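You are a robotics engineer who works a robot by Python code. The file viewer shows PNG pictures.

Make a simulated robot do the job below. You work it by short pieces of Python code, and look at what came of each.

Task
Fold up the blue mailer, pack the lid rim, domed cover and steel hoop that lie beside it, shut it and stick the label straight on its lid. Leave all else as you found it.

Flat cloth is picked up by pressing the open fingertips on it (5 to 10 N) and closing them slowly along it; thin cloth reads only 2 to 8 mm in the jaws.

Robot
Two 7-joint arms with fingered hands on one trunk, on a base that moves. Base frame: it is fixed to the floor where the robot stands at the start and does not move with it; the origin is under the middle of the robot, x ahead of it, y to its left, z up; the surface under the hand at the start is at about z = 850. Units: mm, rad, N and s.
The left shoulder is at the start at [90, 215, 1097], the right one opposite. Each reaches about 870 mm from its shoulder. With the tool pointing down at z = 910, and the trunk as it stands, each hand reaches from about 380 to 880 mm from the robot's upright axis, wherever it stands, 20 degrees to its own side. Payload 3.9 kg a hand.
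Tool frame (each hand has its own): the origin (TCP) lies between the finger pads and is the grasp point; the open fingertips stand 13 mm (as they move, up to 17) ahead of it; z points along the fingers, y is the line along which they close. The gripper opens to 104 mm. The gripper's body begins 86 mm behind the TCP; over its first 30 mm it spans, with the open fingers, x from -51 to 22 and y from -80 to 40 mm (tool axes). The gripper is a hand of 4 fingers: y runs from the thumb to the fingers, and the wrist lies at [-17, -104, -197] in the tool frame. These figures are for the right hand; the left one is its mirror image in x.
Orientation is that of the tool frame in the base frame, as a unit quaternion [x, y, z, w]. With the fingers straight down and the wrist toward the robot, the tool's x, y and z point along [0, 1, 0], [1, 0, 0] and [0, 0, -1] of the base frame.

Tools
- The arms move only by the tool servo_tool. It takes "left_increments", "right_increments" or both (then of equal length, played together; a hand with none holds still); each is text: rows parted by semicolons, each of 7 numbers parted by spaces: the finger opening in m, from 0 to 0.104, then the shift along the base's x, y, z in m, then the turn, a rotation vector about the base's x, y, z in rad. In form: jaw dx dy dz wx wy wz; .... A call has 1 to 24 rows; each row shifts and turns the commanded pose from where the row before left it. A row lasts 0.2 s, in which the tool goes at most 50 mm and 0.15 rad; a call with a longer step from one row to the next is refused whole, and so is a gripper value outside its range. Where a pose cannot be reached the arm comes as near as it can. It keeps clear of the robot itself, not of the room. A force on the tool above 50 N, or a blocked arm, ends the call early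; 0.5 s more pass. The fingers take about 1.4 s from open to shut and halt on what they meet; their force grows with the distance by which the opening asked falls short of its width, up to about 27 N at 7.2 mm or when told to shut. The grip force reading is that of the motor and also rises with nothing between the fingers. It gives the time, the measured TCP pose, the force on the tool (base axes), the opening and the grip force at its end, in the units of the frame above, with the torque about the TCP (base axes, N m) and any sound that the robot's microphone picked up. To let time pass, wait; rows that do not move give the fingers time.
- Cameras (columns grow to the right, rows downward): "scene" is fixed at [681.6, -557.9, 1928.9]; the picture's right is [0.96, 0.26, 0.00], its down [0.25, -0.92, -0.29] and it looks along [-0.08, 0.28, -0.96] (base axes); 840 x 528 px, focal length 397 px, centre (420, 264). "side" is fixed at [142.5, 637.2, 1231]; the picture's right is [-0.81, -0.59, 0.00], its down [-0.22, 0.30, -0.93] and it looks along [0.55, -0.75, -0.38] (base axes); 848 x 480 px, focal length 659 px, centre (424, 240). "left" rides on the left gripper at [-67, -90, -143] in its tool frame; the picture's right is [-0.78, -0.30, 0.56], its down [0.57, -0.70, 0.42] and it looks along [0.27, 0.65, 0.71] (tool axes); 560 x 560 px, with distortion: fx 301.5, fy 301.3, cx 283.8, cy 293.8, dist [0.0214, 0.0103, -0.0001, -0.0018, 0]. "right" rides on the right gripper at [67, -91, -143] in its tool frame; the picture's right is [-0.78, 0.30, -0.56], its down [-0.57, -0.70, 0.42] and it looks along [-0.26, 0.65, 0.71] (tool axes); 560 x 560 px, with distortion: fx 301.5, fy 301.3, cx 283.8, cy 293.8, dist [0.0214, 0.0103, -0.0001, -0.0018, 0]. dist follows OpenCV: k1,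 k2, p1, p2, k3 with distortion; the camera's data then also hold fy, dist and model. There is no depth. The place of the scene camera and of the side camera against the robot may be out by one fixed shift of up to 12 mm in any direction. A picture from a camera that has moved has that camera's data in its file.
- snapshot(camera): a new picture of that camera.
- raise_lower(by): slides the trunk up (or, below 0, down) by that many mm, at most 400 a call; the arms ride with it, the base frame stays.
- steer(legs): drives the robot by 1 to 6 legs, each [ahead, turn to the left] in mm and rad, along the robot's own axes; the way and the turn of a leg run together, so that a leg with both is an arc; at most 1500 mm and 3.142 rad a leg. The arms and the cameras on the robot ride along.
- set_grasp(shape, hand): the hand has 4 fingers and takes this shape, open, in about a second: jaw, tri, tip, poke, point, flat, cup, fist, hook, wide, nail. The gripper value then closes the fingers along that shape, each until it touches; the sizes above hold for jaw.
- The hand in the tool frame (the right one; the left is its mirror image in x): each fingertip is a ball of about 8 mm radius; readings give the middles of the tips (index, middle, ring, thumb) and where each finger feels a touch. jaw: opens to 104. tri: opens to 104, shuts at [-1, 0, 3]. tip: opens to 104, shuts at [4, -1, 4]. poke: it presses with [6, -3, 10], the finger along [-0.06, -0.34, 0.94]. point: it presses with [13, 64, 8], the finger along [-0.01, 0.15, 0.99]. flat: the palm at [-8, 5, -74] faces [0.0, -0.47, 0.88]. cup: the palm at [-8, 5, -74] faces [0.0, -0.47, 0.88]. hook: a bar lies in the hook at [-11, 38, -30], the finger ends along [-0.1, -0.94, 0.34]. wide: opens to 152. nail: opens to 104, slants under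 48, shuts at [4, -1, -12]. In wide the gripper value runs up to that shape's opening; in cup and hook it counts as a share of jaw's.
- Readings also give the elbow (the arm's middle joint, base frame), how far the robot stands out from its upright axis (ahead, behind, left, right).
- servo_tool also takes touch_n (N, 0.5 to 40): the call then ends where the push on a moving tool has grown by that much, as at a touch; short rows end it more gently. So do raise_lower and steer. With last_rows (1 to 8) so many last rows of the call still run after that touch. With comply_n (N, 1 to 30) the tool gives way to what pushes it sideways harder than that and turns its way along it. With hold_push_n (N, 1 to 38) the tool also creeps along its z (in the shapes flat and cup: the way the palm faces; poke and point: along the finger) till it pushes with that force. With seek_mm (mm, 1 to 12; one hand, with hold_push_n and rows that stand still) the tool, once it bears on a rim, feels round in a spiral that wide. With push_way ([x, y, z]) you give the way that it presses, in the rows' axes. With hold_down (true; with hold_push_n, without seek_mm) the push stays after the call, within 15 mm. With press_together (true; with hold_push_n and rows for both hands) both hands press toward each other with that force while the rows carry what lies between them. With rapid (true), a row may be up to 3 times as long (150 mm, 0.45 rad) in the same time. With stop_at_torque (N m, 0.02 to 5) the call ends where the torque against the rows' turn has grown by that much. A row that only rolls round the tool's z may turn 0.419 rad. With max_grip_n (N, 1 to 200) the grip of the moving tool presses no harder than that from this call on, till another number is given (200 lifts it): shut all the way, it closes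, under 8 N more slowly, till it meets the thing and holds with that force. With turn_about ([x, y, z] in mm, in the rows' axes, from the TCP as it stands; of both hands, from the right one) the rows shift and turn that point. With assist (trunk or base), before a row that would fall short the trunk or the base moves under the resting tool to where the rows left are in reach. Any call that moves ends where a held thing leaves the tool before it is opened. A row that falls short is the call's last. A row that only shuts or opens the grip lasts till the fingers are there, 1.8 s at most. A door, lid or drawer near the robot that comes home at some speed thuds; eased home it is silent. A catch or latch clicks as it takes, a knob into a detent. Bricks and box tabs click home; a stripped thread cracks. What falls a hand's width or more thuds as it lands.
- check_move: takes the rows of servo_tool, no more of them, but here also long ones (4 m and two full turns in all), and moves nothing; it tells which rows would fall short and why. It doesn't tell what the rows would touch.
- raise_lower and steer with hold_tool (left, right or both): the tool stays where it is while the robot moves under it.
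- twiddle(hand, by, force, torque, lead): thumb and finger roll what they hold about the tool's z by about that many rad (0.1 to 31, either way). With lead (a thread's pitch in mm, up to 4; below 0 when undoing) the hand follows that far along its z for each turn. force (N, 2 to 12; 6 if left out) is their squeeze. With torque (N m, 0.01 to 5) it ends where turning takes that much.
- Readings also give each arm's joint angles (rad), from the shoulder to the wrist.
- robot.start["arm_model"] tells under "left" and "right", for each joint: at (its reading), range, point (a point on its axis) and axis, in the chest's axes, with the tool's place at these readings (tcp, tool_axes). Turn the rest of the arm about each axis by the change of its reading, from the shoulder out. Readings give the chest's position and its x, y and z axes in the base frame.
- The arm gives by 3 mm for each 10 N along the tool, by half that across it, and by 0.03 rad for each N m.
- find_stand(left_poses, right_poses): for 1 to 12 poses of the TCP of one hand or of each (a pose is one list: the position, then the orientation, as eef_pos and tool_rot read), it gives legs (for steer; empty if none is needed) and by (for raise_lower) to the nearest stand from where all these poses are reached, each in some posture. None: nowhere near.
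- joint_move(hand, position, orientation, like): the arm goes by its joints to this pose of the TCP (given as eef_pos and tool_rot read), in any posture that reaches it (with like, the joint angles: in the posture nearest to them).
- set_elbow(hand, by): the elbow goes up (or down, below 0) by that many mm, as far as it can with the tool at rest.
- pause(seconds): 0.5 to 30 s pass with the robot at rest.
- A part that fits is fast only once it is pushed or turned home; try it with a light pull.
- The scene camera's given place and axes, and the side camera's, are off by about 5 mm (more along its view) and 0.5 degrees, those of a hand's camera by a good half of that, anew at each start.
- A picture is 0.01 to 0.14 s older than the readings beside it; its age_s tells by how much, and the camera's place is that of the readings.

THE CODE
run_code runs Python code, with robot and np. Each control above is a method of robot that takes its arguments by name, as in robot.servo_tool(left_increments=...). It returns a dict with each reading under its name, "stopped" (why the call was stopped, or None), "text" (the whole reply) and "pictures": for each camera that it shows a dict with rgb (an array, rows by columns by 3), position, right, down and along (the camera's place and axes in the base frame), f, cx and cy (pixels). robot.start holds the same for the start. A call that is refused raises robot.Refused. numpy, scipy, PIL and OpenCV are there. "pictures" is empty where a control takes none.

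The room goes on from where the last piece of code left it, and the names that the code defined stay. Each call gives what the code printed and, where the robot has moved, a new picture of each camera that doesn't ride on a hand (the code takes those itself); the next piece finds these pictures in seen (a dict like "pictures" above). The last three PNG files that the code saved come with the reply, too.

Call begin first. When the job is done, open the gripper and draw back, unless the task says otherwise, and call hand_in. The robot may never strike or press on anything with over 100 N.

Request:
begin()

```text
The code runs in /workdir/runs/start0.
t: 0.0
left_eef_pos: [560.0, -36.8, 1082.0]
left_tool_rot: [0.707, 0.707, 0.0, 0.0]
left_wrist_force: [0.5, 0.6, -0.7]
left_wrist_torque: [0.01, -0.01, -0.03]
left_grip_width: 103.4
left_finger_force: 0.1
left_shape: jaw
left_fingertips: [[-11.7, 58.4, 2.5], [11.4, 60.1, 4.5], [34.9, 59.8, 0.0], [-0.5, -60.0, 1.0]]
left_joint angles: [1.85, 0.787, -1.173, 1.48, -1.787, 1.55, -2.053]
left_elbow: [346.9, 294.9, 1210.8]
right_eef_pos: [377.4, -474.7, 981.4]
right_tool_rot: [0.707, 0.707, 0.001, 0.0]
right_wrist_force: [1.1, 0.5, 0.0]
right_wrist_torque: [-0.01, -0.02, 0.01]
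right_grip_width: 103.6
right_finger_force: 0.0
right_shape: jaw
right_fingertips: [[11.1, 59.4, 2.6], [-11.7, 59.5, 3.8], [-34.8, 59.7, 0.4], [0.4, -60.5, 1.1]]
right_joint angles: [-0.492, 1.079, 0.988, 2.337, 1.405, -1.559, 0.241]
right_elbow: [-15.6, -482.8, 972.7]
trunk travel left (down, up): [-525.0, 415.0]
robot x, y, heading: [3.5, -2.6, -0.0]
stands out: [638.0, 235.0, 364.0, 549.0]
chest position: [0.8, 1.1, 1072.3]
chest axes: [[1.0, 0.0, -0.0001], [0.0, 1.0, 0.0001], [0.0001, -0.0001, 1.0]]
at 0 s; pictures: scene, side
```

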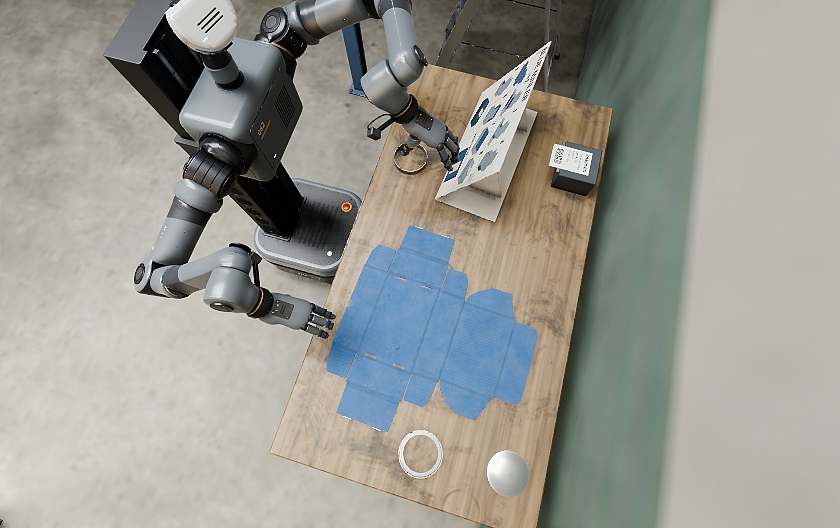

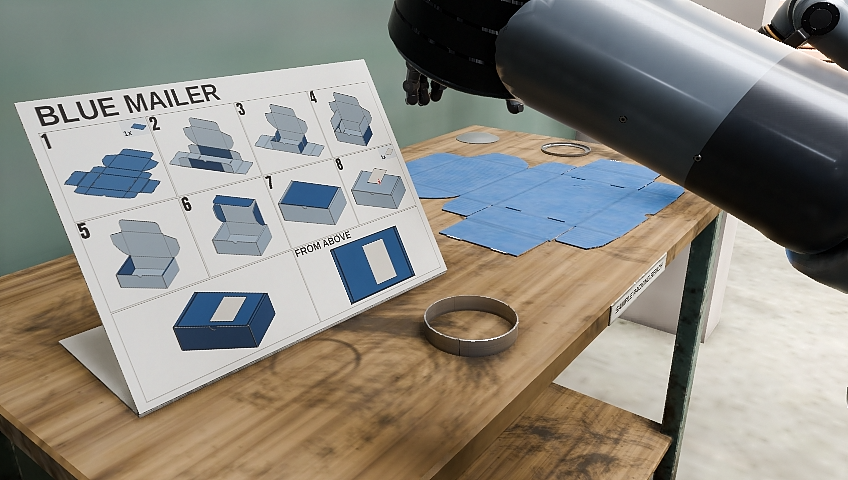

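```python
from PIL import Image
import cv2, json
print(robot.start.keys())
for k,v in robot.start.items():
    if k not in('pictures','text'): print(k, v)
P=robot.start['pictures']
for k,p in P.items():
    print(k,{a:b for a,b in p.items() if a!='rgb'})
def crop(p,box,s,name):
    a=p['rgb'] if isinstance(p,dict) else p
    im=Image.fromarray(a).crop(box); im=im.resize((int(im.width*s),int(im.height*s)),Image.LANCZOS); im.save(name)
crop(P['side'],(0,50,460,420),3,'a.png')
crop(P['scene'],(260,190,600,528),3.5,'b.png')
l=robot.snapshot(camera='left'); r=robot.snapshot(camera='right')
print(l.keys())
Image.fromarray(np.hstack([l['pictures']['left']['rgb'],r['pictures']['right']['rgb']])).save('c.png')
```

```text
dict_keys(['stopped', 'text', 't', 'left_eef_pos', 'left_tool_rot', 'left_wrist_force', 'left_wrist_torque', 'left_grip_width', 'left_finger_force', 'left_shape', 'left_fingertips', 'left_joint angles', 'left_elbow', 'right_eef_pos', 'right_tool_rot', 'right_wrist_force', 'right_wrist_torque', 'right_grip_width', 'right_finger_force', 'right_shape', 'right_fingertips', 'right_joint angles', 'right_elbow', 'trunk travel left (down, up)', 'robot x, y, heading', 'stands out', 'chest position', 'chest axes', 'pictures', 'arm_model'])
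stopped None
t 0.0
left_eef_pos [560.0, -36.8, 1082.0]
left_tool_rot [0.707, 0.707, 0.0, 0.0]
left_wrist_force [0.5, 0.6, -0.7]
left_wrist_torque [0.01, -0.01, -0.03]
left_grip_width 103.4
left_finger_force 0.1
left_shape jaw
left_fingertips [[-11.7, 58.4, 2.5], [11.4, 60.1, 4.5], [34.9, 59.8, 0.0], [-0.5, -60.0, 1.0]]
left_joint angles [1.85, 0.787, -1.173, 1.48, -1.787, 1.55, -2.053]
left_elbow [346.9, 294.9, 1210.8]
right_eef_pos [377.4, -474.7, 981.4]
right_tool_rot [0.707, 0.707, 0.001, 0.0]
right_wrist_force [1.1, 0.5, 0.0]
right_wrist_torque [-0.01, -0.02, 0.01]
right_grip_width 103.6
right_finger_force 0.0
right_shape jaw
right_fingertips [[11.1, 59.4, 2.6], [-11.7, 59.5, 3.8], [-34.8, 59.7, 0.4], [0.4, -60.5, 1.1]]
right_joint angles [-0.492, 1.079, 0.988, 2.337, 1.405, -1.559, 0.241]
right_elbow [-15.6, -482.8, 972.7]
trunk travel left (down, up) [-525.0, 415.0]
robot x, y, heading [3.5, -2.6, -0.0]
stands out [638.0, 235.0, 364.0, 549.0]
chest position [0.8, 1.1, 1072.3]
chest axes [[1.0, 0.0, -0.0001], [0.0, 1.0, 0.0001], [0.0001, -0.0001, 1.0]]
arm_model {'left': {'at': [1.85005, 0.78679, -1.17216, 1.47952, -1.78669, 1.54968, -2.05303], 'range': [[-1.15192, 2.96706], [-0.40143, 2.56563], [-2.56563, 2.56563], [0.03491, 2.51327], [-2.86234, 2.86234], [-2.00713, 2.00713], [-3.00197, 3.00197]], 'point': [[69.9, 153.7, 0.1], [89.6, 215.5, 25.1], [163.3, 248.0, 57.3], [344.4, 296.4, 139.2], [410.6, 213.4, 178.2], [456.0, -20.4, 206.2], [489.1, -20.4, 162.2]], 'axis': [[0.0, -0.9554, -0.2954], [-0.2757, -0.2839, 0.9183], [-0.8496, -0.3749, -0.371], [0.4287, -0.0809, -0.8998], [-0.3835, 0.8855, -0.2623], [0.7072, 0.4642, 0.5333], [-0.6019, -0.0003, 0.7986]], 'slides': [False, False, False, False, False, False, False], 'tcp': [560.4, -37.1, 9.6], 'tool_axes': [[-0.0006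, 1.0, -0.0001], [1.0, 0.0006, 0.0001], [0.0001, -0.0001, -1.0]]}, 'right': {'at': [-0.49166, 1.07826, 0.98716, 2.33682, 1.40482, -1.5591, 0.24138], 'range': [[-1.15192, 2.96706], [-0.40143, 2.56563], [-2.56563, 2.56563], [0.03491, 2.51327], [-2.86234, 2.86234], [-2.00713, 2.00713], [-3.00197, 3.00197]], 'point': [[69.9, -153.4, 0.1], [60.2, -222.2, 2.4], [31.0, -296.5, -31.6], [-14.3, -484.4, -98.4], [79.5, -486.9, -35.4], [272.6, -491.2, 106.7], [305.7, -491.2, 62.8]], 'axis': [[0.0, -0.9553, 0.2957], [-0.8816, 0.1396, 0.4508], [-0.3361, -0.8563, -0.3922], [-0.5531, -0.1575, 0.8181], [0.7823, 0.2392, 0.5751], [0.191, -0.971, 0.1441], [0.602, -0.0001, -0.7985]], 'slides': [False, False, False, False, False, False, False], 'tcp': [377.1, -474.4, -89.8], 'tool_axes': [[-0.0001, 1.0, -0.0001], [1.0, 0.0001, 0.0002], [0.0002, -0.0001, -1.0]]}}
scene {'position': array([ 681.6, -557.9, 1928.9]), 'right': array([0.9645, 0.2641, 0.    ]), 'down': array([ 0.2525, -0.9219, -0.2938]), 'along': array([-0.0776,  0.2834, -0.9559]), 'f': 396.7, 'cx': 420.0, 'cy': 264.0, 'age_s': 0.046}
right {'position': array([ 286.7, -407.6, 1124.5]), 'right': array([ 0.2966, -0.7759,  0.5568]), 'down': array([-0.7017, -0.5725, -0.4241]), 'along': array([ 0.6478, -0.2649, -0.7143]), 'f': 301.5, 'cx': 283.8, 'cy': 293.8, 'fy': 301.3, 'dist': array([ 0.0214,  0.0103, -0.0001, -0.0018,  0.    ]), 'model': 'radial', 'age_s': 0.044}
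left {'position': array([ 469.7, -103.9, 1223.9]), 'right': array([-0.2973, -0.775 , -0.5577]), 'down': array([-0.701 ,  0.5738, -0.4235]), 'along': array([ 0.6481,  0.2651, -0.7138]), 'f': 301.5, 'cx': 283.8, 'cy': 293.8, 'fy': 301.3, 'dist': array([ 0.0214,  0.0103, -0.0001, -0.0018,  0.    ]), 'model': 'radial', 'age_s': 0.034}
side {'position': array([ 142.5,  637.2, 1231. ]), 'right': array([-0.8079, -0.5893,  0.    ]), 'down': array([-0.2217,  0.304 , -0.9265]), 'along': array([ 0.546 , -0.7486, -0.3762]), 'f': 659.4, 'cx': 424.0, 'cy': 240.0, 'age_s': 0.054}
dict_keys(['stopped', 'text', 'taken', 'pictures'])
at 0 s; pictures: a.png, b.png, c.png
```

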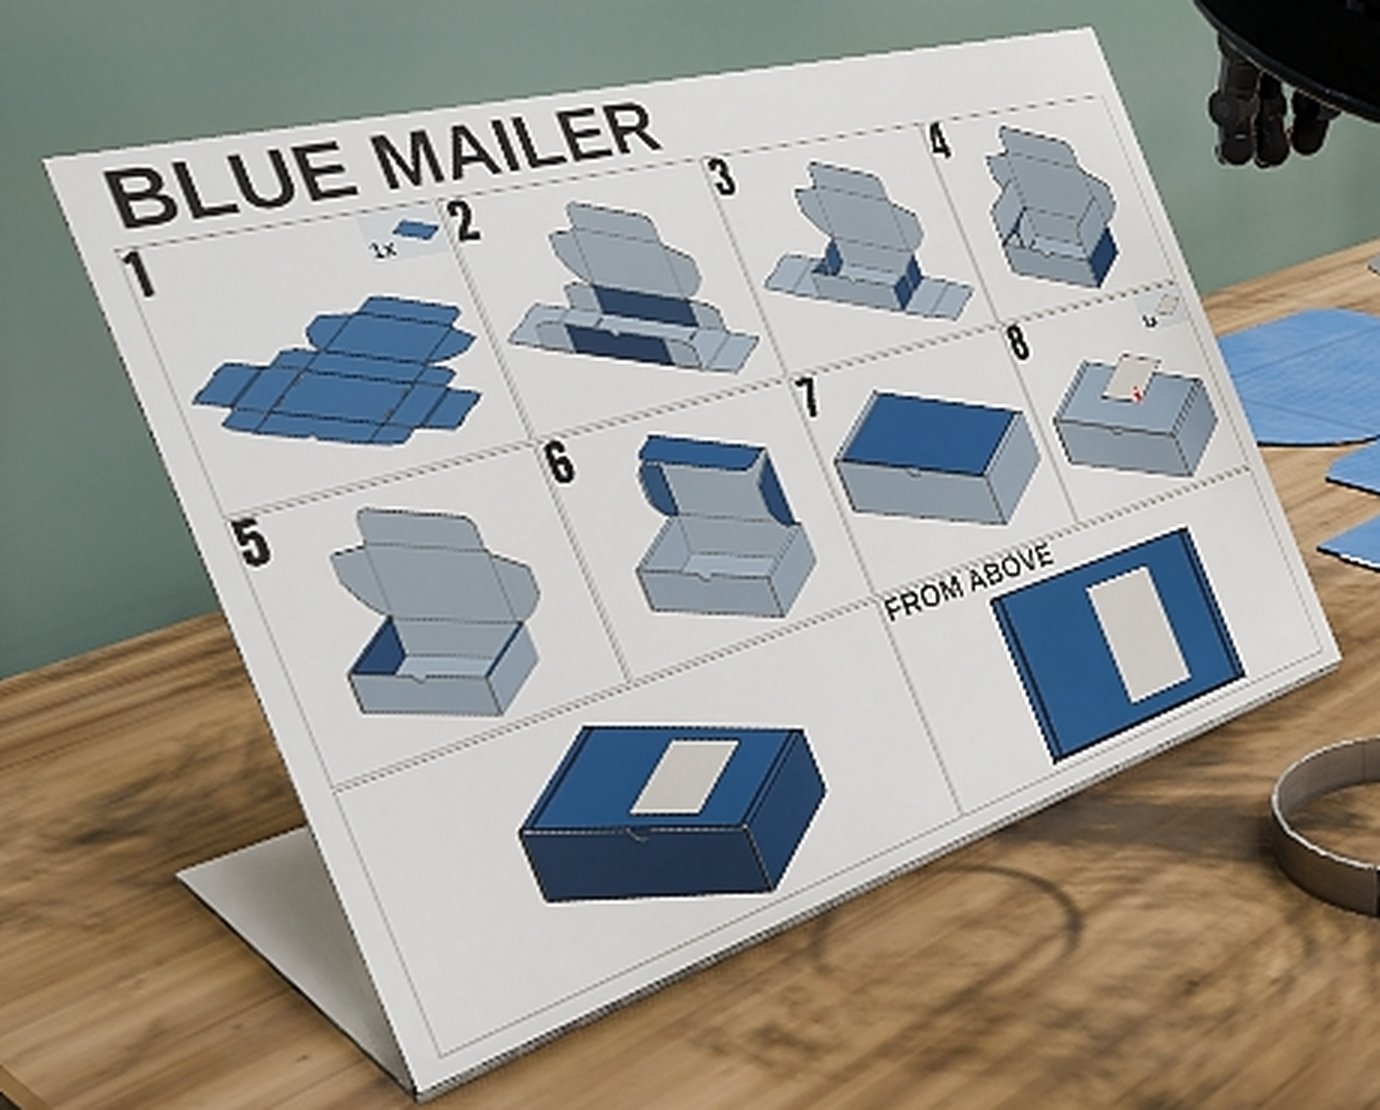

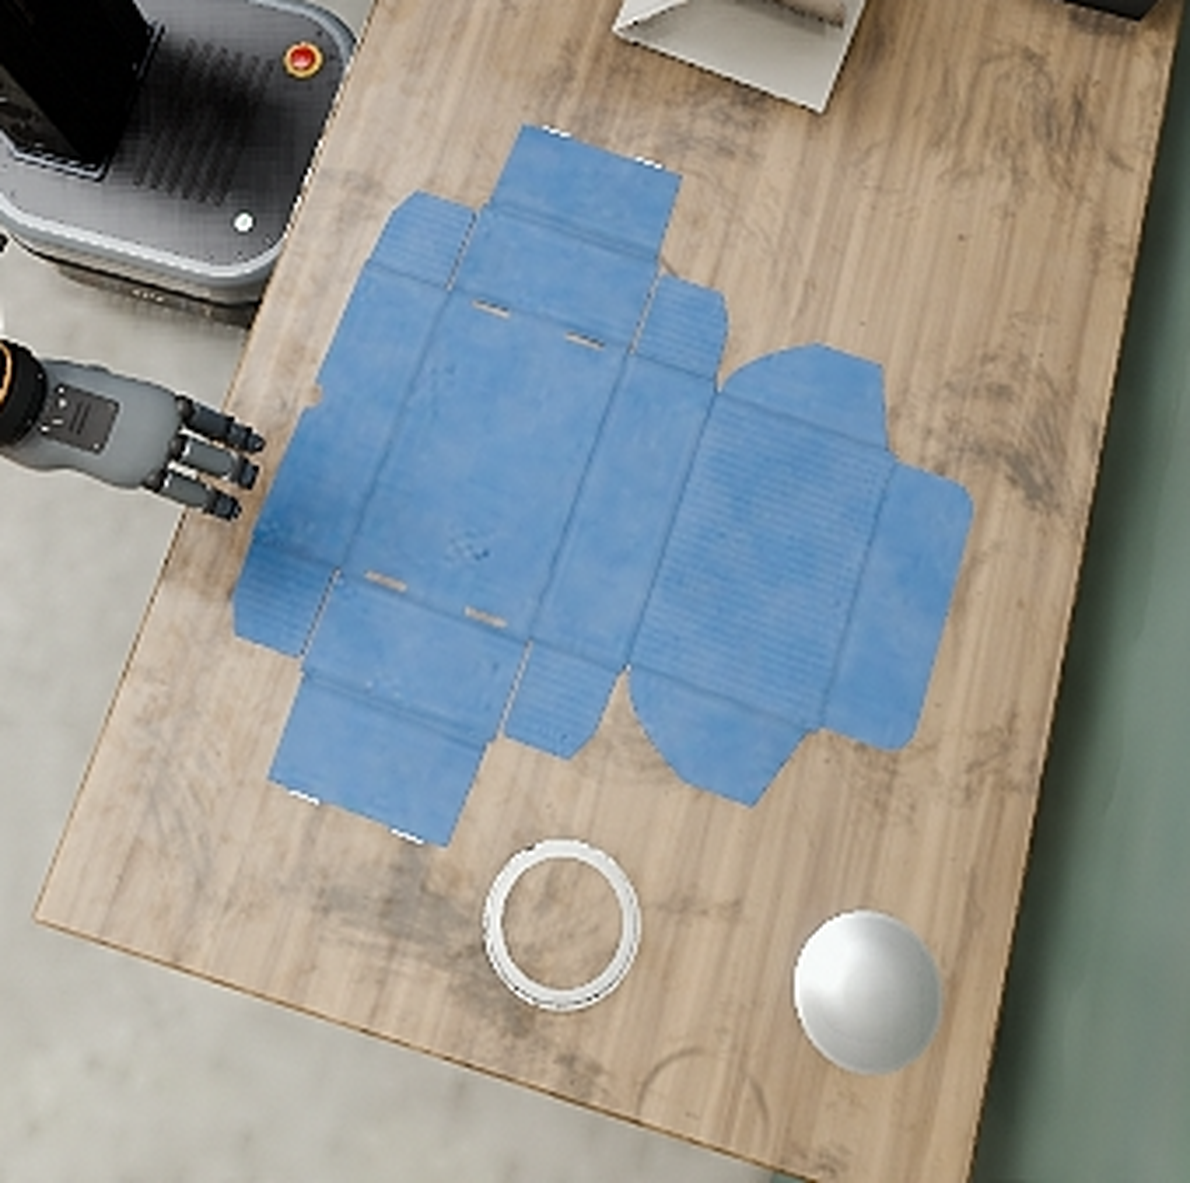

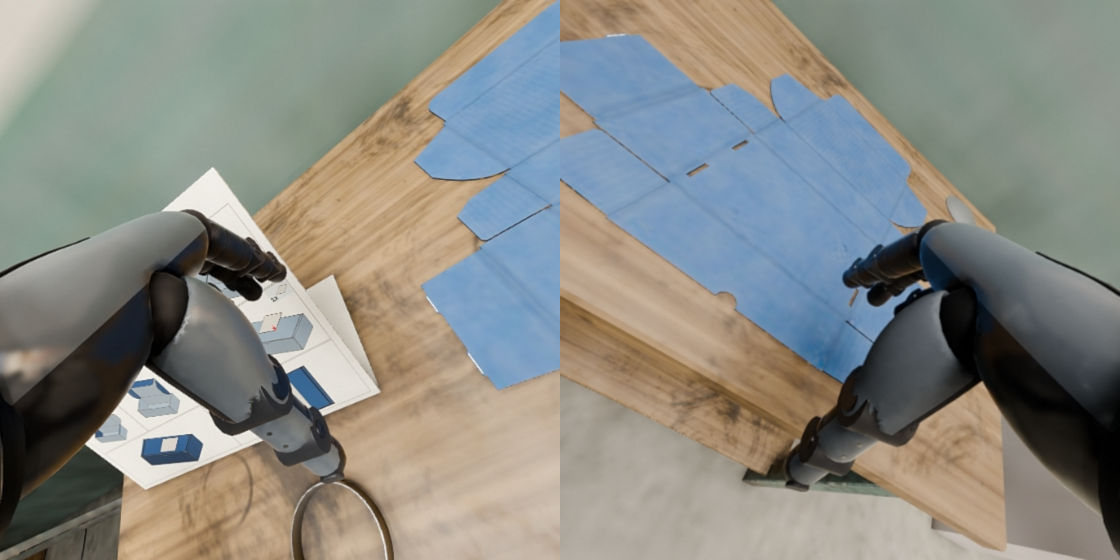

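```python
from scipy.spatial.transform import Rotation as Rot
from PIL import ImageDraw
def proj(p,X):
    X=np.atleast_2d(np.array(X,float)); d=X-p['position']
    z=d@p['along']; x=(d@p['right'])/z; y=(d@p['down'])/z
    if 'dist' in p and p.get('dist') is not None:
        k1,k2,p1,p2,k3=p['dist']; r2=x*x+y*y; f=1+k1*r2+k2*r2**2+k3*r2**3
        x,y=x*f+2*p1*x*y+p2*(r2+2*x*x), y*f+p1*(r2+2*y*y)+2*p2*x*y
    u=p['cx']+p['f']*x; v=p['cy']+p.get('fy',p['f'])*y
    u=np.where(z>0,u,-1e4)
    return np.stack([u,v],-1)
def ray(p,u,v):
    x=(u-p['cx'])/p['f']; y=(v-p['cy'])/p.get('fy',p['f'])
    if p.get('dist') is not None:
        xy=cv2.undistortPoints(np.array([[[x,y]]],float),np.eye(3),np.array(p['dist'],float))[0,0]; x,y=xy
    d=p['along']+x*p['right']+y*p['down']; return d/np.linalg.norm(d)
def onz(p,u,v,z=850):
    d=ray(p,u,v); return p['position']+d*(z-p['position'][2])/d[2]
def tri(obs):
    A=np.zeros((3,3));b=np.zeros(3)
    for p,u,v in obs:
        d=ray(p,u,v); M=np.eye(3)-np.outer(d,d); A+=M; b+=M@p['position']
    X=np.linalg.solve(A,b)
    return X,[np.round(proj(p,X)[0]-[u,v],1) for p,u,v in obs]
def ortho(p,x0,x1,y0,y1,z=850,s=2,grid=50,name=None):
    # up = +x, left=+y
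    xs=x1-np.arange(int((x1-x0)*s))/s; ys=y1-np.arange(int((y1-y0)*s))/s
    Y,X=np.meshgrid(ys,xs); pts=np.stack([X.ravel(),Y.ravel(),np.full(X.size,z)],-1)
    uv=proj(p,pts).reshape(X.shape+(2,)).astype(np.float32)
    im=Image.fromarray(cv2.remap(p['rgb'],uv[...,0],uv[...,1],cv2.INTER_CUBIC))
    if grid:
        d=ImageDraw.Draw(im)
        for x in range(int(np.ceil(x0/grid))*grid,int(x1)+1,grid):
            for y in range(int(np.ceil(y0/grid))*grid,int(y1)+1,grid):
                u=(y1-y)*s; v=(x1-x)*s; d.line([u-3,v,u+3,v],fill=(255,0,0)); d.line([u,v-3,u,v+3],fill=(255,0,0))
            d.text((2,(x1-x)*s-5),str(x),fill=(255,255,0))
        for y in range(int(np.ceil(y0/grid))*grid,int(y1)+1,grid): d.text(((y1-y)*s-10,2),str(y),fill=(255,255,0))
    if name: im.save(name)
    return im
ortho(P['scene'],300,1100,-900,500,s=1.1,name='a.png')
ortho(P['scene'],350,1000,-750,-50,s=2,name='b.png')
ortho(r['pictures']['right'],350,1000,-750,-50,s=2,name='c.png')
```

```text
at 0 s; pictures: a.png, b.png, c.png
```

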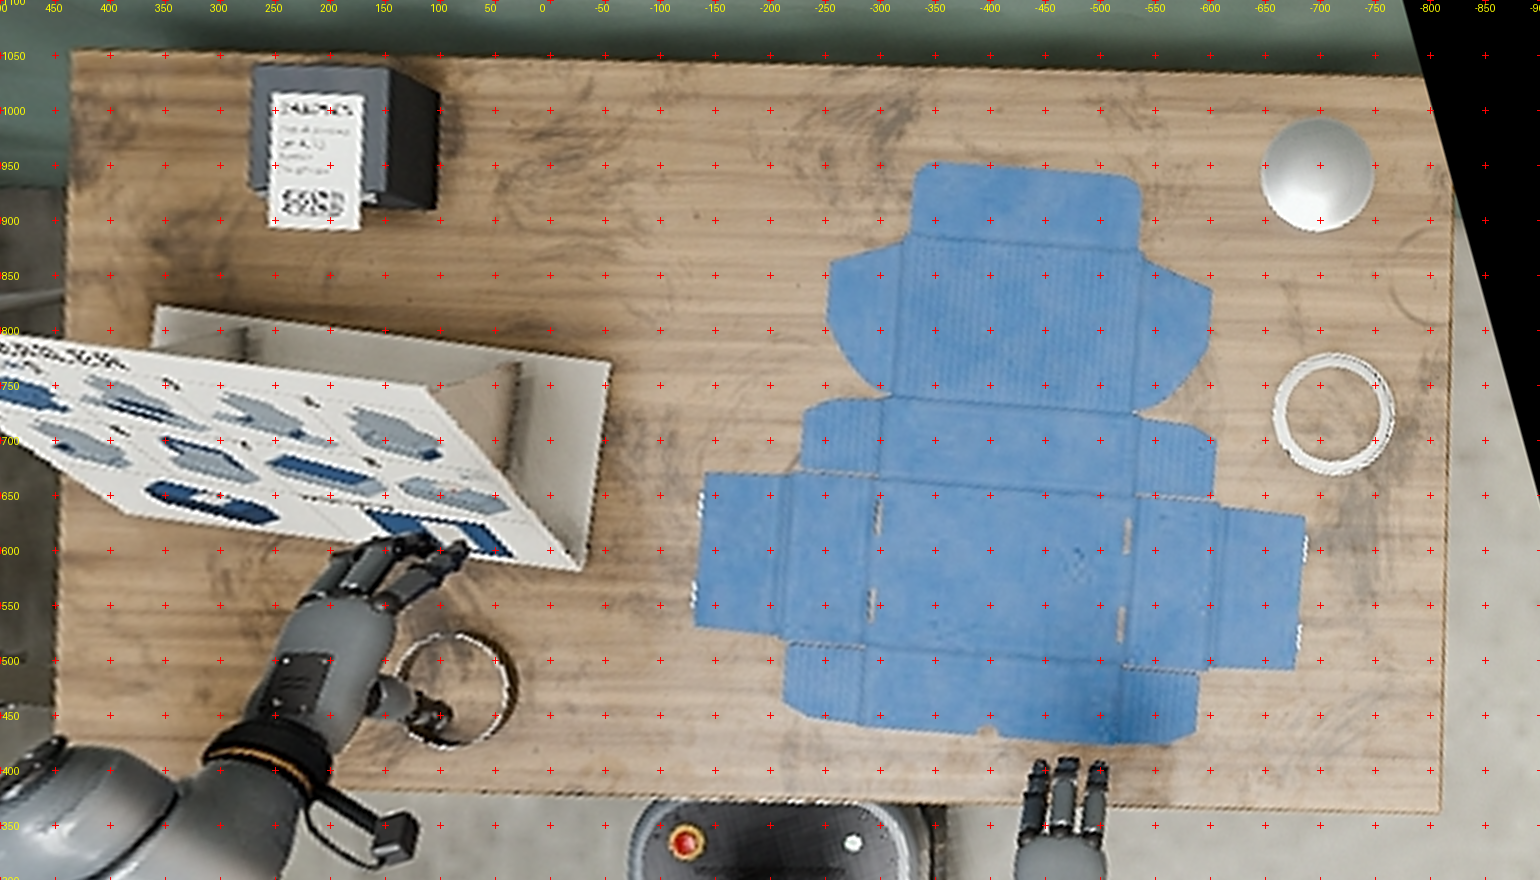

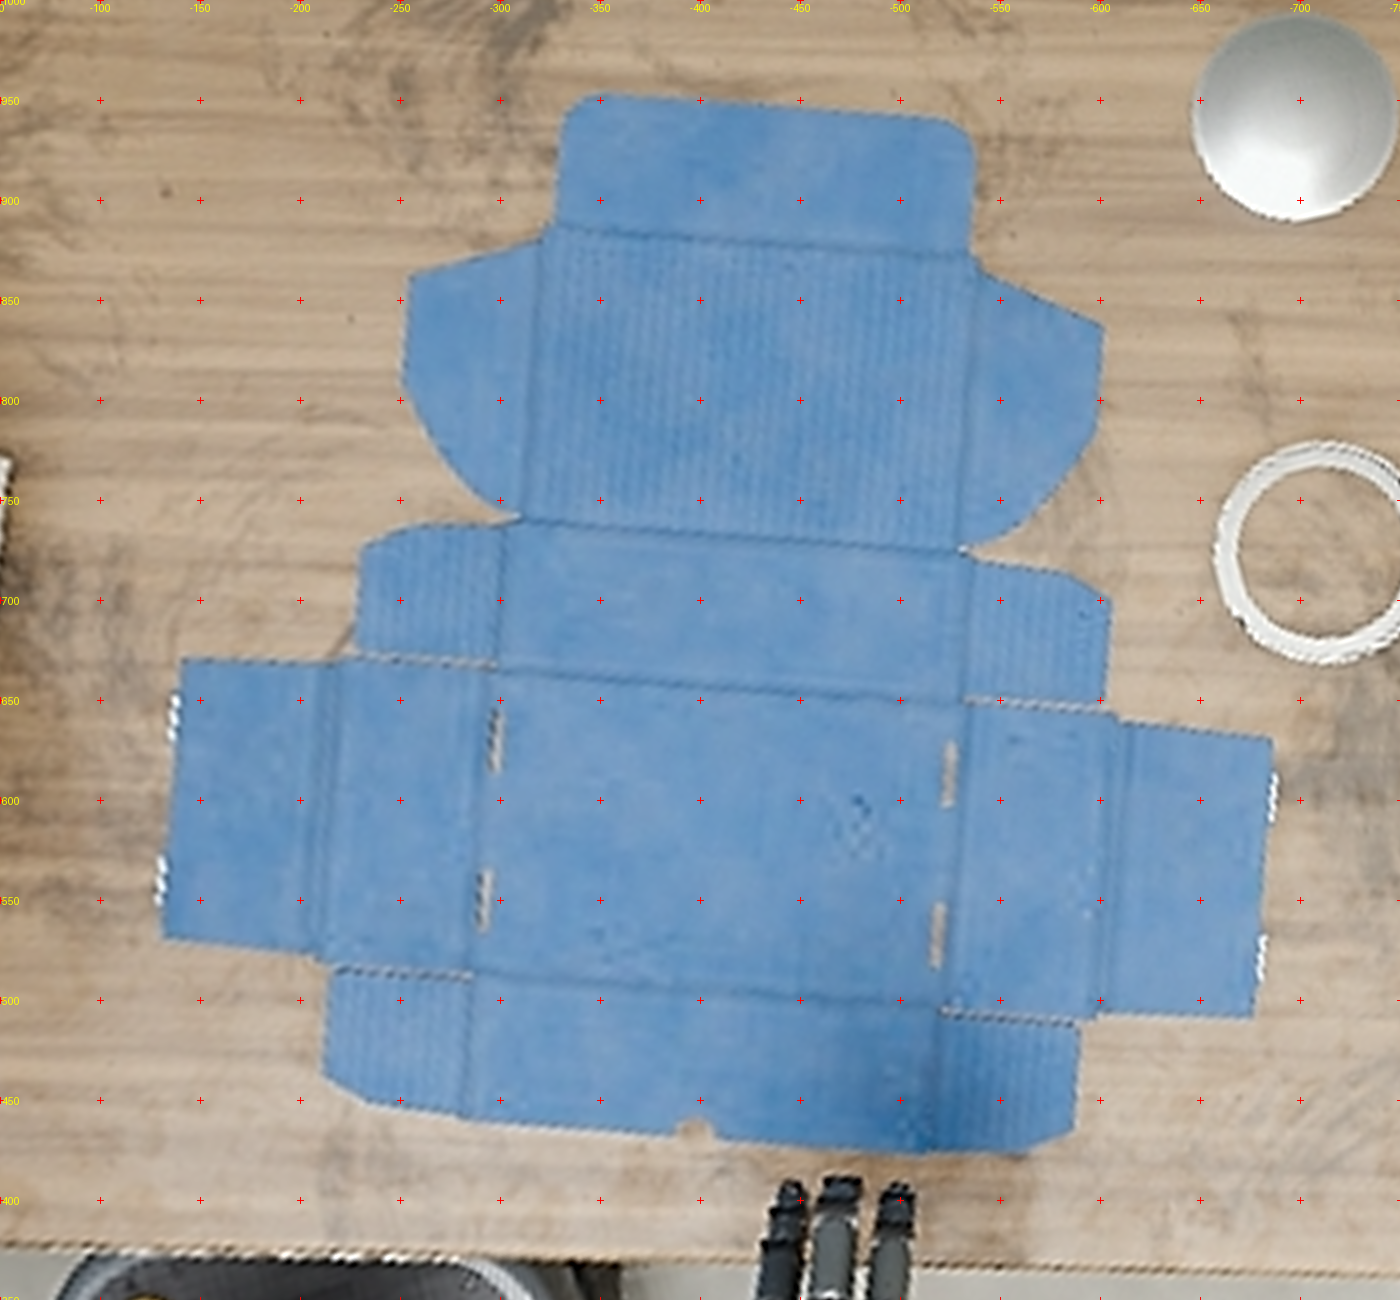

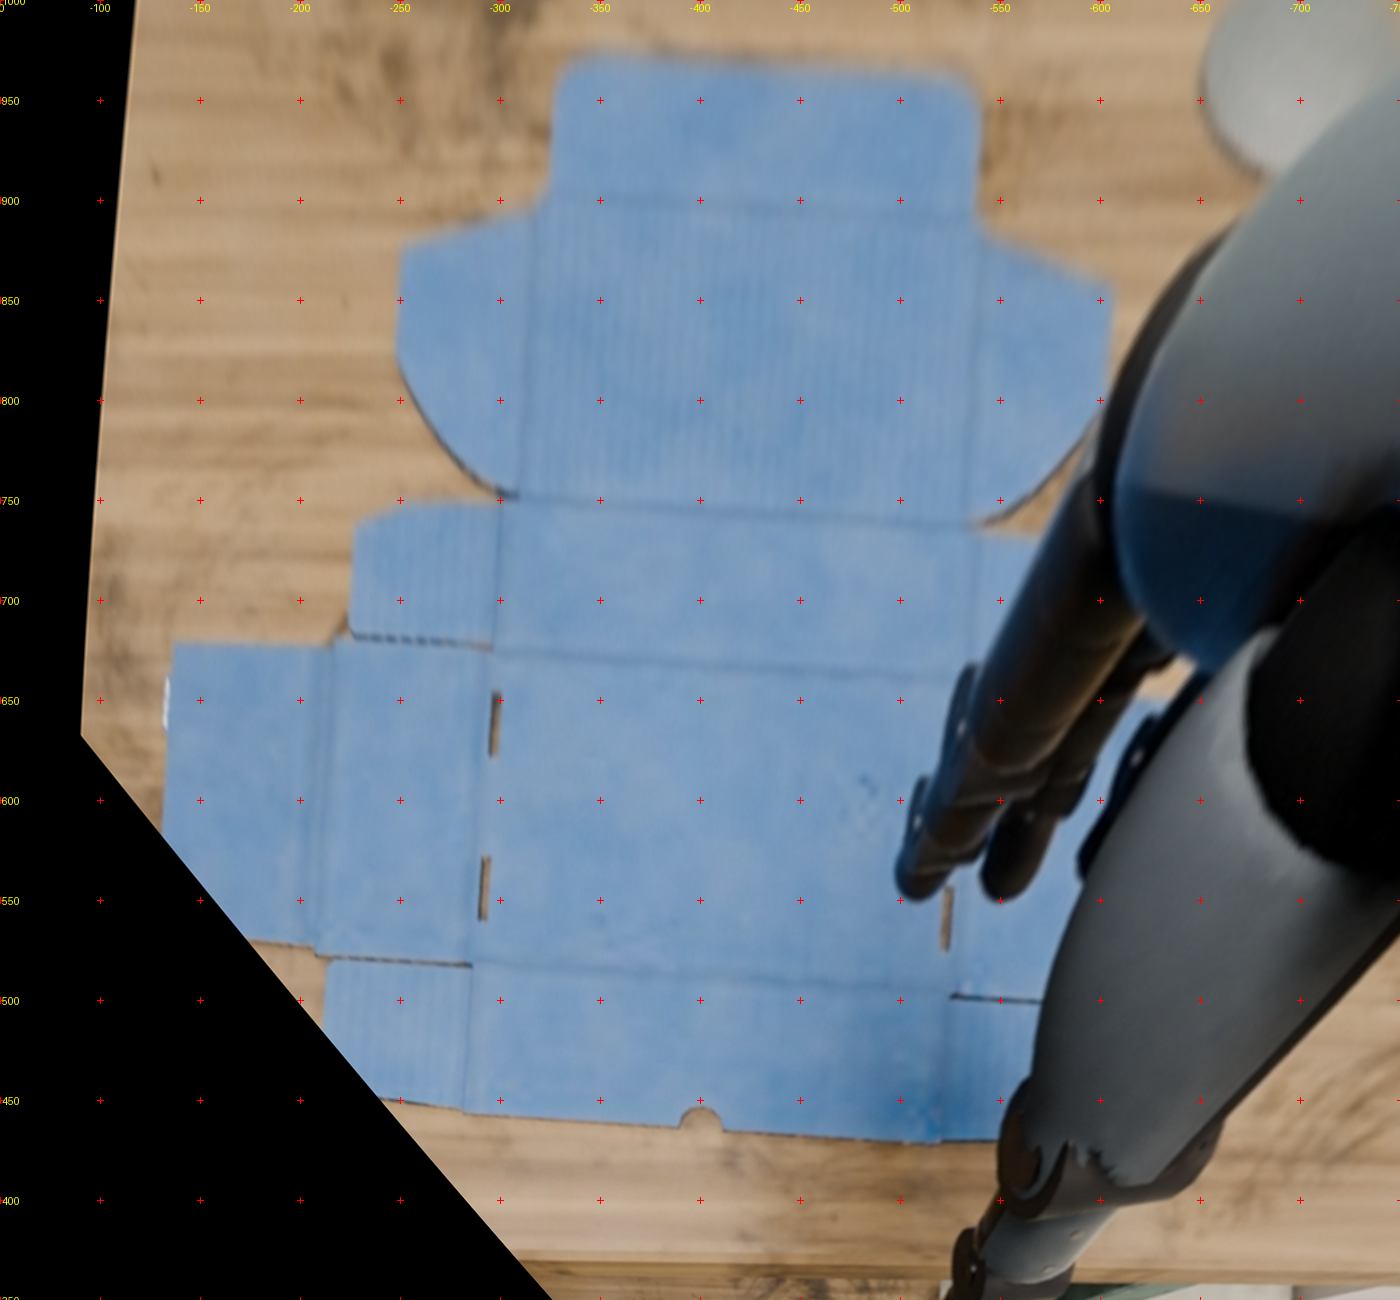

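```python
crop(P['scene'],(80,0,460,330),3.5,'a.png')
crop(P['side'],(400,110,848,480),3,'b.png')
for z in (0,200,250,300):
    print(z,[onz(P['scene'],u,v,z).round() for u,v in [(358,197),(335,273),(256,245)]])
print([m for m in dir(robot) if not m.startswith('_')])
```

```text
0 [array([105., 289.,   0.]), array([ 123., -145.,    0.]), array([-319., -111.,   -0.])]
200 [array([165., 201., 200.]), array([ 181., -188.,  200.]), array([-215., -157.,  200.])]
250 [array([180., 179., 250.]), array([ 196., -199.,  250.]), array([-189., -169.,  250.])]
300 [array([195., 157., 300.]), array([ 210., -209.,  300.]), array([-163., -180.,  300.])]
['Refused', 'start']
at 0 s; pictures: a.png, b.png
```

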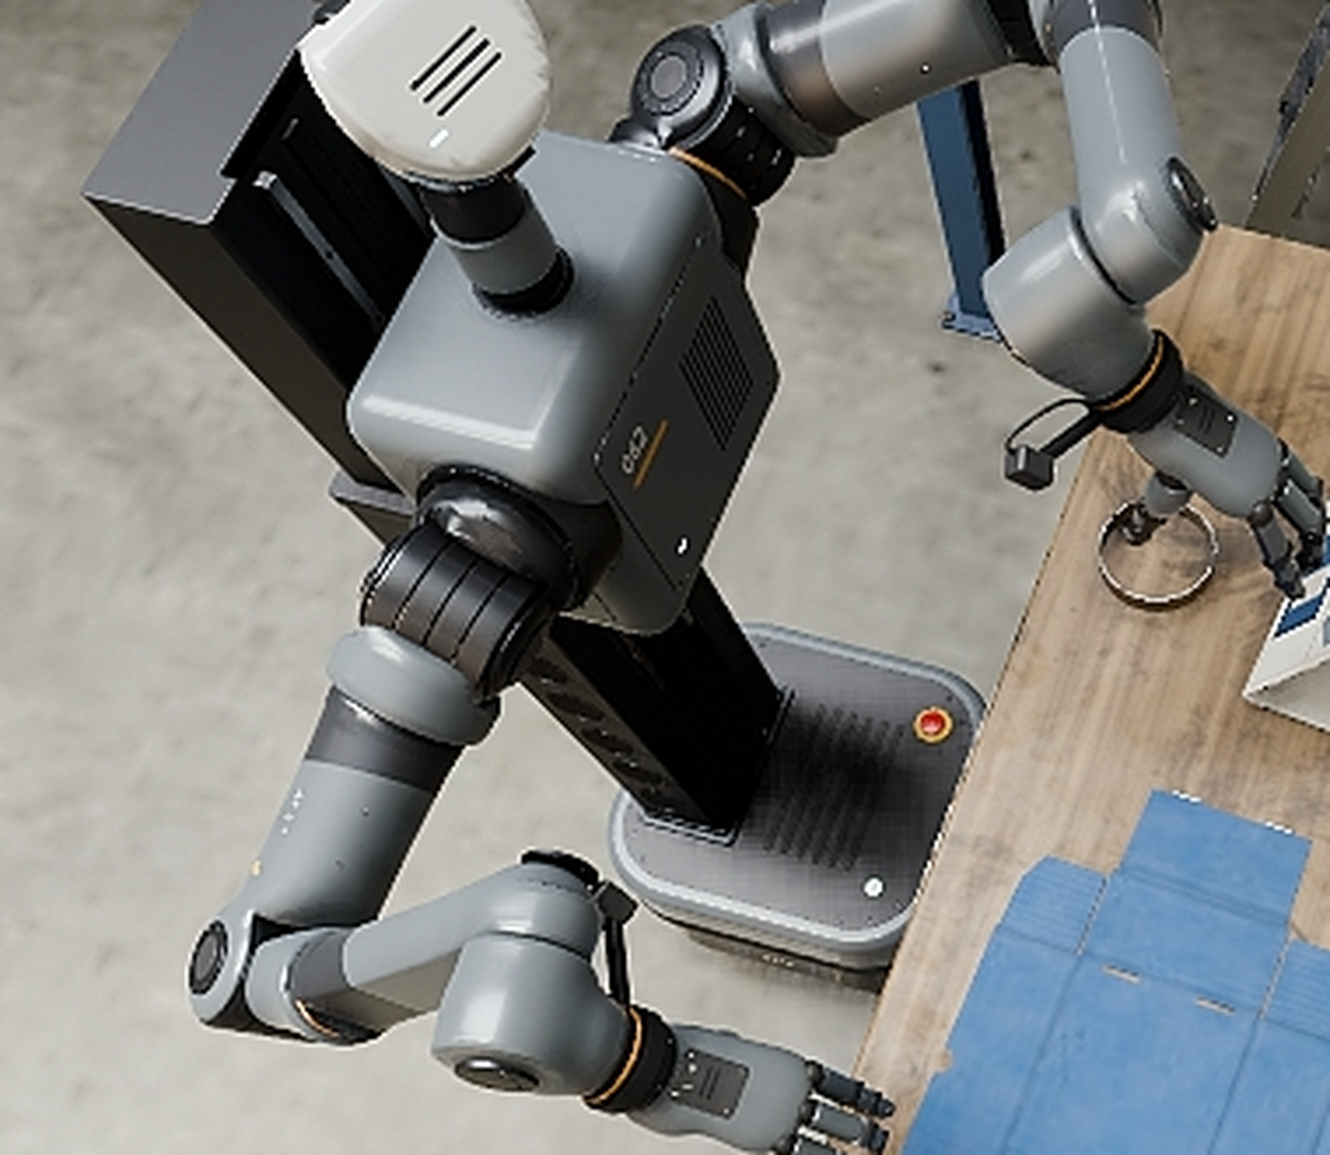

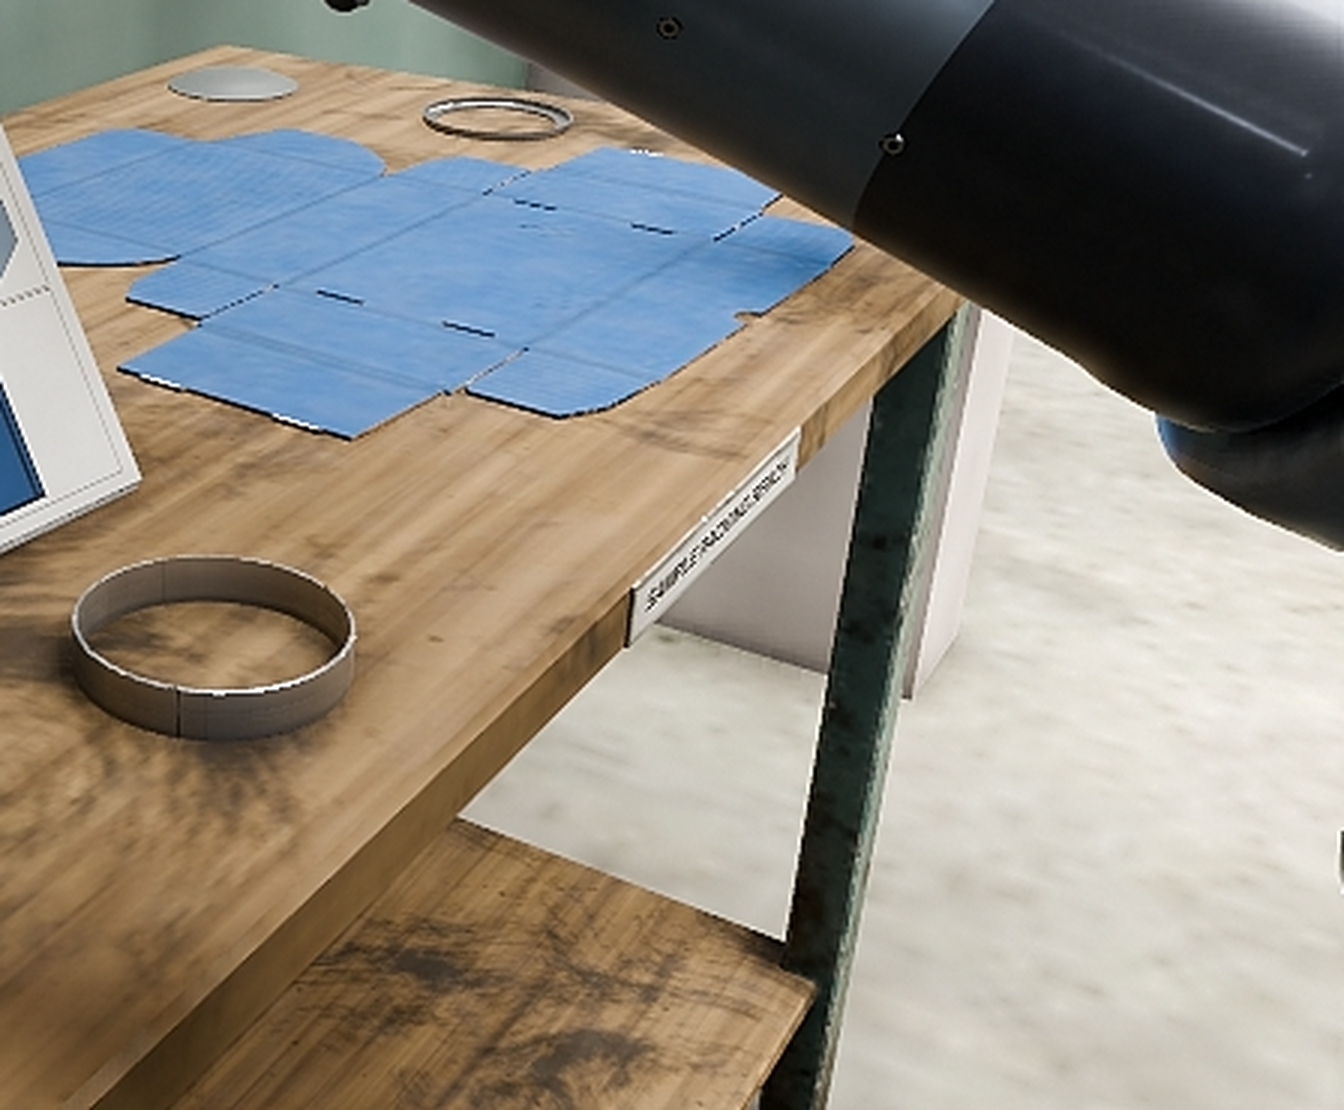

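```python
S=dict(robot.start)
def upd(r):
    for k,v in r.items():
        if k not in('pictures',): S[k]=v
    return r
def pos(h): return np.array(S[h+'_eef_pos'],float)
def rot(h): return Rot.from_quat(S[h+'_tool_rot'])
JAW={'left':0.104,'right':0.104}
def show(r=None,hs=('left','right')):
    if r is not None and r.get('stopped'): print('STOP:',r['stopped'])
    if r is not None:
        for k in r:
            if 'sound' in k or 'heard' in k or 'touch' in k or 'note' in k: print('  ',k,r[k])
    for h in hs:
        print(h[0],'p',S[h+'_eef_pos'],'F',S[h+'_wrist_force'],'T',S[h+'_wrist_torque'],'w',S[h+'_grip_width'],'gf',S[h+'_finger_force'])
def fmt(rows): return '; '.join(' '.join('%.6f'%v for v in r) for r in rows)
def mkrows(p0,R0,way,jaw,step=30,ang=0.12):
    rows=[]
    for w in way:
        p1=np.array(w[0],float); R1=w[1] if w[1] is not None else R0
        j=w[2] if len(w)>2 else jaw
        rv=(R1*R0.inv()).as_rotvec()
        n=max(1,int(np.ceil(np.linalg.norm(p1-p0)/step-1e-6)),int(np.ceil(np.linalg.norm(rv)/ang-1e-6)))
        rows+= [[j,*((p1-p0)/n/1000),*(rv/n)]]*n
        p0,R0,jaw=p1,R1,j
    return rows
LOG=[]
def servo(rowsd,**kw):
    n=max(len(v) for v in rowsd.values())
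    for h in rowsd:
        rowsd[h]=list(rowsd[h])+[[rowsd[h][-1][0],0,0,0,0,0,0]]*(n-len(rowsd[h]))
    for i in range(0,n,24):
        a={h+'_increments':fmt(v[i:i+24]) for h,v in rowsd.items()}
        r=upd(robot.servo_tool(**a,**kw)); LOG.append(r['text'])
        for h,v in rowsd.items(): JAW[h]=v[i:i+24][-1][0]
        if r['stopped']: break
    return r
def path(h,way,step=30,ang=0.12,**kw):
    return servo({h:mkrows(pos(h),rot(h),way,JAW[h],step,ang)},**kw)
def go(h,p,R=None,jaw=None,step=30,ang=0.12,**kw):
    return path(h,[(p,R,JAW[h] if jaw is None else jaw)],step,ang,**kw)
def rel(h,d,jaw=None,step=30,**kw):
    return go(h,pos(h)+np.array(d,float),None,jaw,step,**kw)
def snap(c): return robot.snapshot(camera=c)['pictures'][c]
RD=Rot.from_matrix(np.array([[0,1,0],[1,0,0],[0,0,-1]]).T)
AM=robot.start['arm_model']
def chest(): return np.array(S['chest position'],float),np.array(S['chest axes'],float).T
def fk(h,q,full=False):
    m=AM[h]; Rm=np.eye(3); t=np.zeros(3); pts=[];axs=[]
    for i in range(7):
        a=np.array(m['axis'][i]);a=a/np.linalg.norm(a); p=np.array(m['point'][i])
        pts.append(Rm@p+t); axs.append(Rm@a)
        Ri=Rot.from_rotvec(a*(q[i]-m['at'][i])).as_matrix()
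        t=t+Rm@(p-Ri@p); Rm=Rm@Ri
    P_=Rm@np.array(m['tcp'])+t; Rt=Rm@np.array(m['tool_axes']).T
    return (P_,Rt,np.array(pts),np.array(axs)) if full else (P_,Rt)
print(tri([(P['side'],362,59),(P['scene'],531,94)]))
print(tri([(P['side'],15,102),(P['scene'],551,41)]))
r=upd(robot.raise_lower(by=130)); print(r['text'])
r=servo({'left':mkrows(pos('left'),rot('left'),[((430,150,1200),RD)],.104),'right':mkrows(pos('right'),rot('right'),[((420,-250,1150),RD)],.104)})
print(r['text']); print(r.keys())
```

```text
(array([ 712.95182545,   68.20657652, 1169.86476449]), [array([-46.9, -29.5]), array([-24.8,  17.5])])
(array([ 787.20778664,  367.31241282, 1116.72016868]), [array([9.4, 6.5]), array([ 2.3, -3.3])])
t: 2.2
left_eef_pos: [560.9, -36.5, 1209.9]
left_tool_rot: [0.707, 0.707, -0.001, 0.0]
left_wrist_force: [-0.2, -0.5, -0.2]
left_wrist_torque: [0.01, -0.01, 0.01]
left_grip_width: 103.4
left_finger_force: 0.0
left_shape: jaw
left_fingertips: [[-11.7, 58.4, 2.5], [11.4, 60.1, 4.5], [34.9, 59.8, 0.0], [-0.5, -60.0, 1.0]]
left_joint angles: [1.85, 0.785, -1.171, 1.478, -1.787, 1.552, -2.054]
left_elbow: [343.0, 293.6, 1340.9]
right_eef_pos: [377.4, -474.9, 1110.6]
right_tool_rot: [0.707, 0.707, 0.001, 0.0]
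right_wrist_force: [-0.4, -0.3, 0.4]
right_wrist_torque: [-0.02, -0.02, 0.01]
right_grip_width: 103.6
right_finger_force: 0.1
right_shape: jaw
right_fingertips: [[11.1, 59.4, 2.6], [-11.7, 59.5, 3.8], [-35.3, 59.9, -0.5], [0.4, -60.5, 1.1]]
right_joint angles: [-0.49, 1.079, 0.988, 2.337, 1.405, -1.56, 0.243]
right_elbow: [-11.3, -485.0, 1102.1]
trunk travel left (down, up): [-655.0, 285.0]
robot x, y, heading: [3.5, -2.6, -0.0]
stands out: [639.0, 235.0, 363.0, 549.0]
chest position: [0.7, -1.2, 1200.9]
chest axes: [[1.0, 0.0, -0.0005], [0.0, 1.0, 0.0002], [0.0005, -0.0002, 1.0]]
t: 5.1
left_eef_pos: [478.5, 80.5, 1205.7]
left_tool_rot: [0.707, 0.707, 0.0, 0.0]
left_wrist_force: [-0.8, -0.2, -0.3]
left_wrist_torque: [0.02, 0.01, 0.0]
left_grip_width: 103.4
left_finger_force: 0.1
left_shape: jaw
left_fingertips: [[-11.7, 58.4, 2.5], [11.4, 60.1, 4.5], [34.9, 59.8, 0.0], [-0.5, -60.0, 1.0]]
left_joint angles: [1.738, 1.269, -1.061, 1.967, -1.649, 1.564, -2.039]
left_elbow: [271.0, 415.2, 1332.9]
right_eef_pos: [399.7, -352.9, 1137.5]
right_tool_rot: [0.708, 0.707, -0.001, -0.003]
right_wrist_force: [-0.1, 0.5, 0.1]
right_wrist_torque: [0.03, -0.03, 0.0]
right_grip_width: 103.8
right_finger_force: 0.1
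right_shape: jaw
right_fingertips: [[11.1, 59.4, 2.6], [-11.7, 59.5, 3.8], [-35.3, 59.9, -0.5], [0.4, -60.5, 1.1]]
right_joint angles: [-1.147, 1.478, 1.456, 2.506, 1.569, -1.176, 0.682]
right_elbow: [-24.3, -494.6, 1258.0]
right hand out of reach, approached as far as the arm can: row 5 (row 5: joint 1, 4 at its end (1 is at the shoulder); short by 19.0 mm and 0.0 rad)
left joints allow a turn about the tool's z of: [0.698, -5.585]
right joints allow a turn about the tool's z of: [0.0, -3.665]
trunk travel left (down, up): [-655.0, 285.0]
robot x, y, heading: [3.5, -2.6, -0.0]
stands out: [555.0, 235.0, 481.0, 572.0]
chest position: [0.6, 0.4, 1199.3]
chest axes: [[1.0, -0.0001, -0.0003], [0.0001, 1.0, 0.0002], [0.0003, -0.0002, 1.0]]
dict_keys(['stopped', 'text', 't', 'left_eef_pos', 'left_tool_rot', 'left_wrist_force', 'left_wrist_torque', 'left_grip_width', 'left_finger_force', 'left_shape', 'left_fingertips', 'left_joint angles', 'left_elbow', 'right_eef_pos', 'right_tool_rot', 'right_wrist_force', 'right_wrist_torque', 'right_grip_width', 'right_finger_force', 'right_shape', 'right_fingertips', 'right_joint angles', 'right_elbow', 'right hand out of reach, approached as far as the arm can', "left joints allow a turn about the tool's z of", "right joints allow a turn about the tool's z of", 'trunk travel left (down, up)', 'robot x, y, heading', 'stands out', 'chest position', 'chest axes', 'pictures'])
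at 5 s; pictures: scene, side
```

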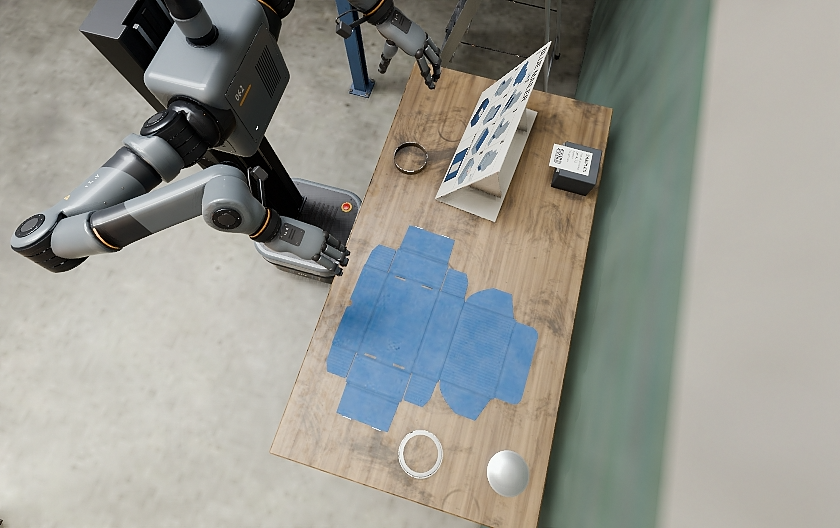

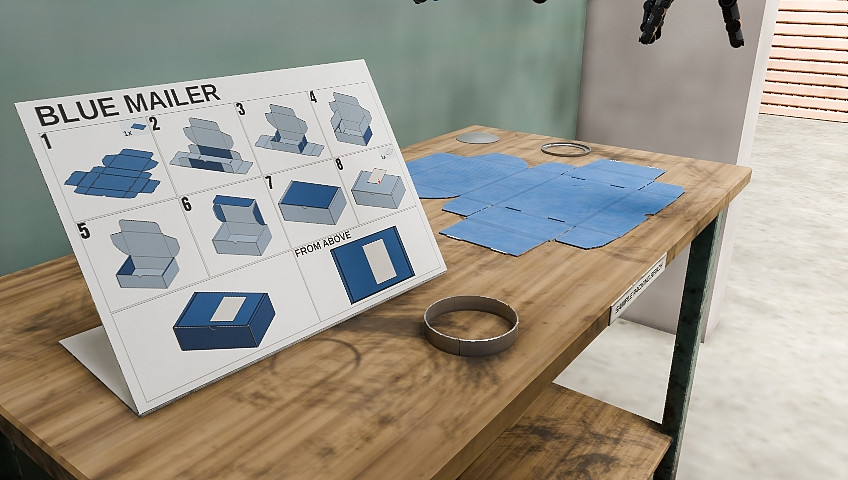

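```python
print(onz(seen['side'],705,343,0),onz(seen['side'],640,322,0))
def show(r=None,hs=('left','right')):
    if r is not None:
        if r.get('stopped'): print('STOP:',r['stopped'])
        for line in r['text'].split('\n'):
            k=line.split(':')[0]
            if k in ('t','trunk travel left (down, up)','robot x, y, heading','stands out','chest position','chest axes'): continue
            if any(k==h+'_'+s for h in('left','right') for s in('eef_pos','tool_rot','wrist_force','wrist_torque','grip_width','finger_force','shape','fingertips','joint angles','elbow')): continue
            if 'joints allow' in k: continue
            print('  >',line)
    for h in hs:
        print(h[0],'p',S[h+'_eef_pos'],'F',S[h+'_wrist_force'],'T',S[h+'_wrist_torque'],'w',S[h+'_grip_width'],'gf',S[h+'_finger_force'])
def short(r): return bool(r['stopped']) or any('out of reach' in k for k in r)
def servo(rowsd,**kw):
    n=max(len(v) for v in rowsd.values())
    for h in rowsd:
        rowsd[h]=list(rowsd[h])+[[rowsd[h][-1][0],0,0,0,0,0,0]]*(n-len(rowsd[h]))
    for i in range(0,n,24):
        a={h+'_increments':fmt(v[i:i+24]) for h,v in rowsd.items()}
        r=upd(robot.servo_tool(**a,**kw)); LOG.append(r['text'])
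        for h,v in rowsd.items(): JAW[h]=v[i:i+24][-1][0]
        if short(r): break
    return r
r=upd(robot.steer(legs=[[0,-1.5708],[375,0],[0,1.51]])); show(r); print(S['robot x, y, heading'])
```

```text
[  537.34729448 -1613.06030986     0.        ] [  778.23670636 -1626.91064992     0.        ]
l p [480.7, -305.7, 1206.2] F [0.1, -0.9, -0.2] T [-0.01, 0.03, -0.02] w 103.4 gf 0.0
r p [396.1, -737.9, 1135.7] F [0.3, -0.9, 0.0] T [-0.01, 0.04, 0.0] w 103.8 gf 0.0
[-1.8, -377.5, -0.025]
at 15 s; pictures: scene, side
```

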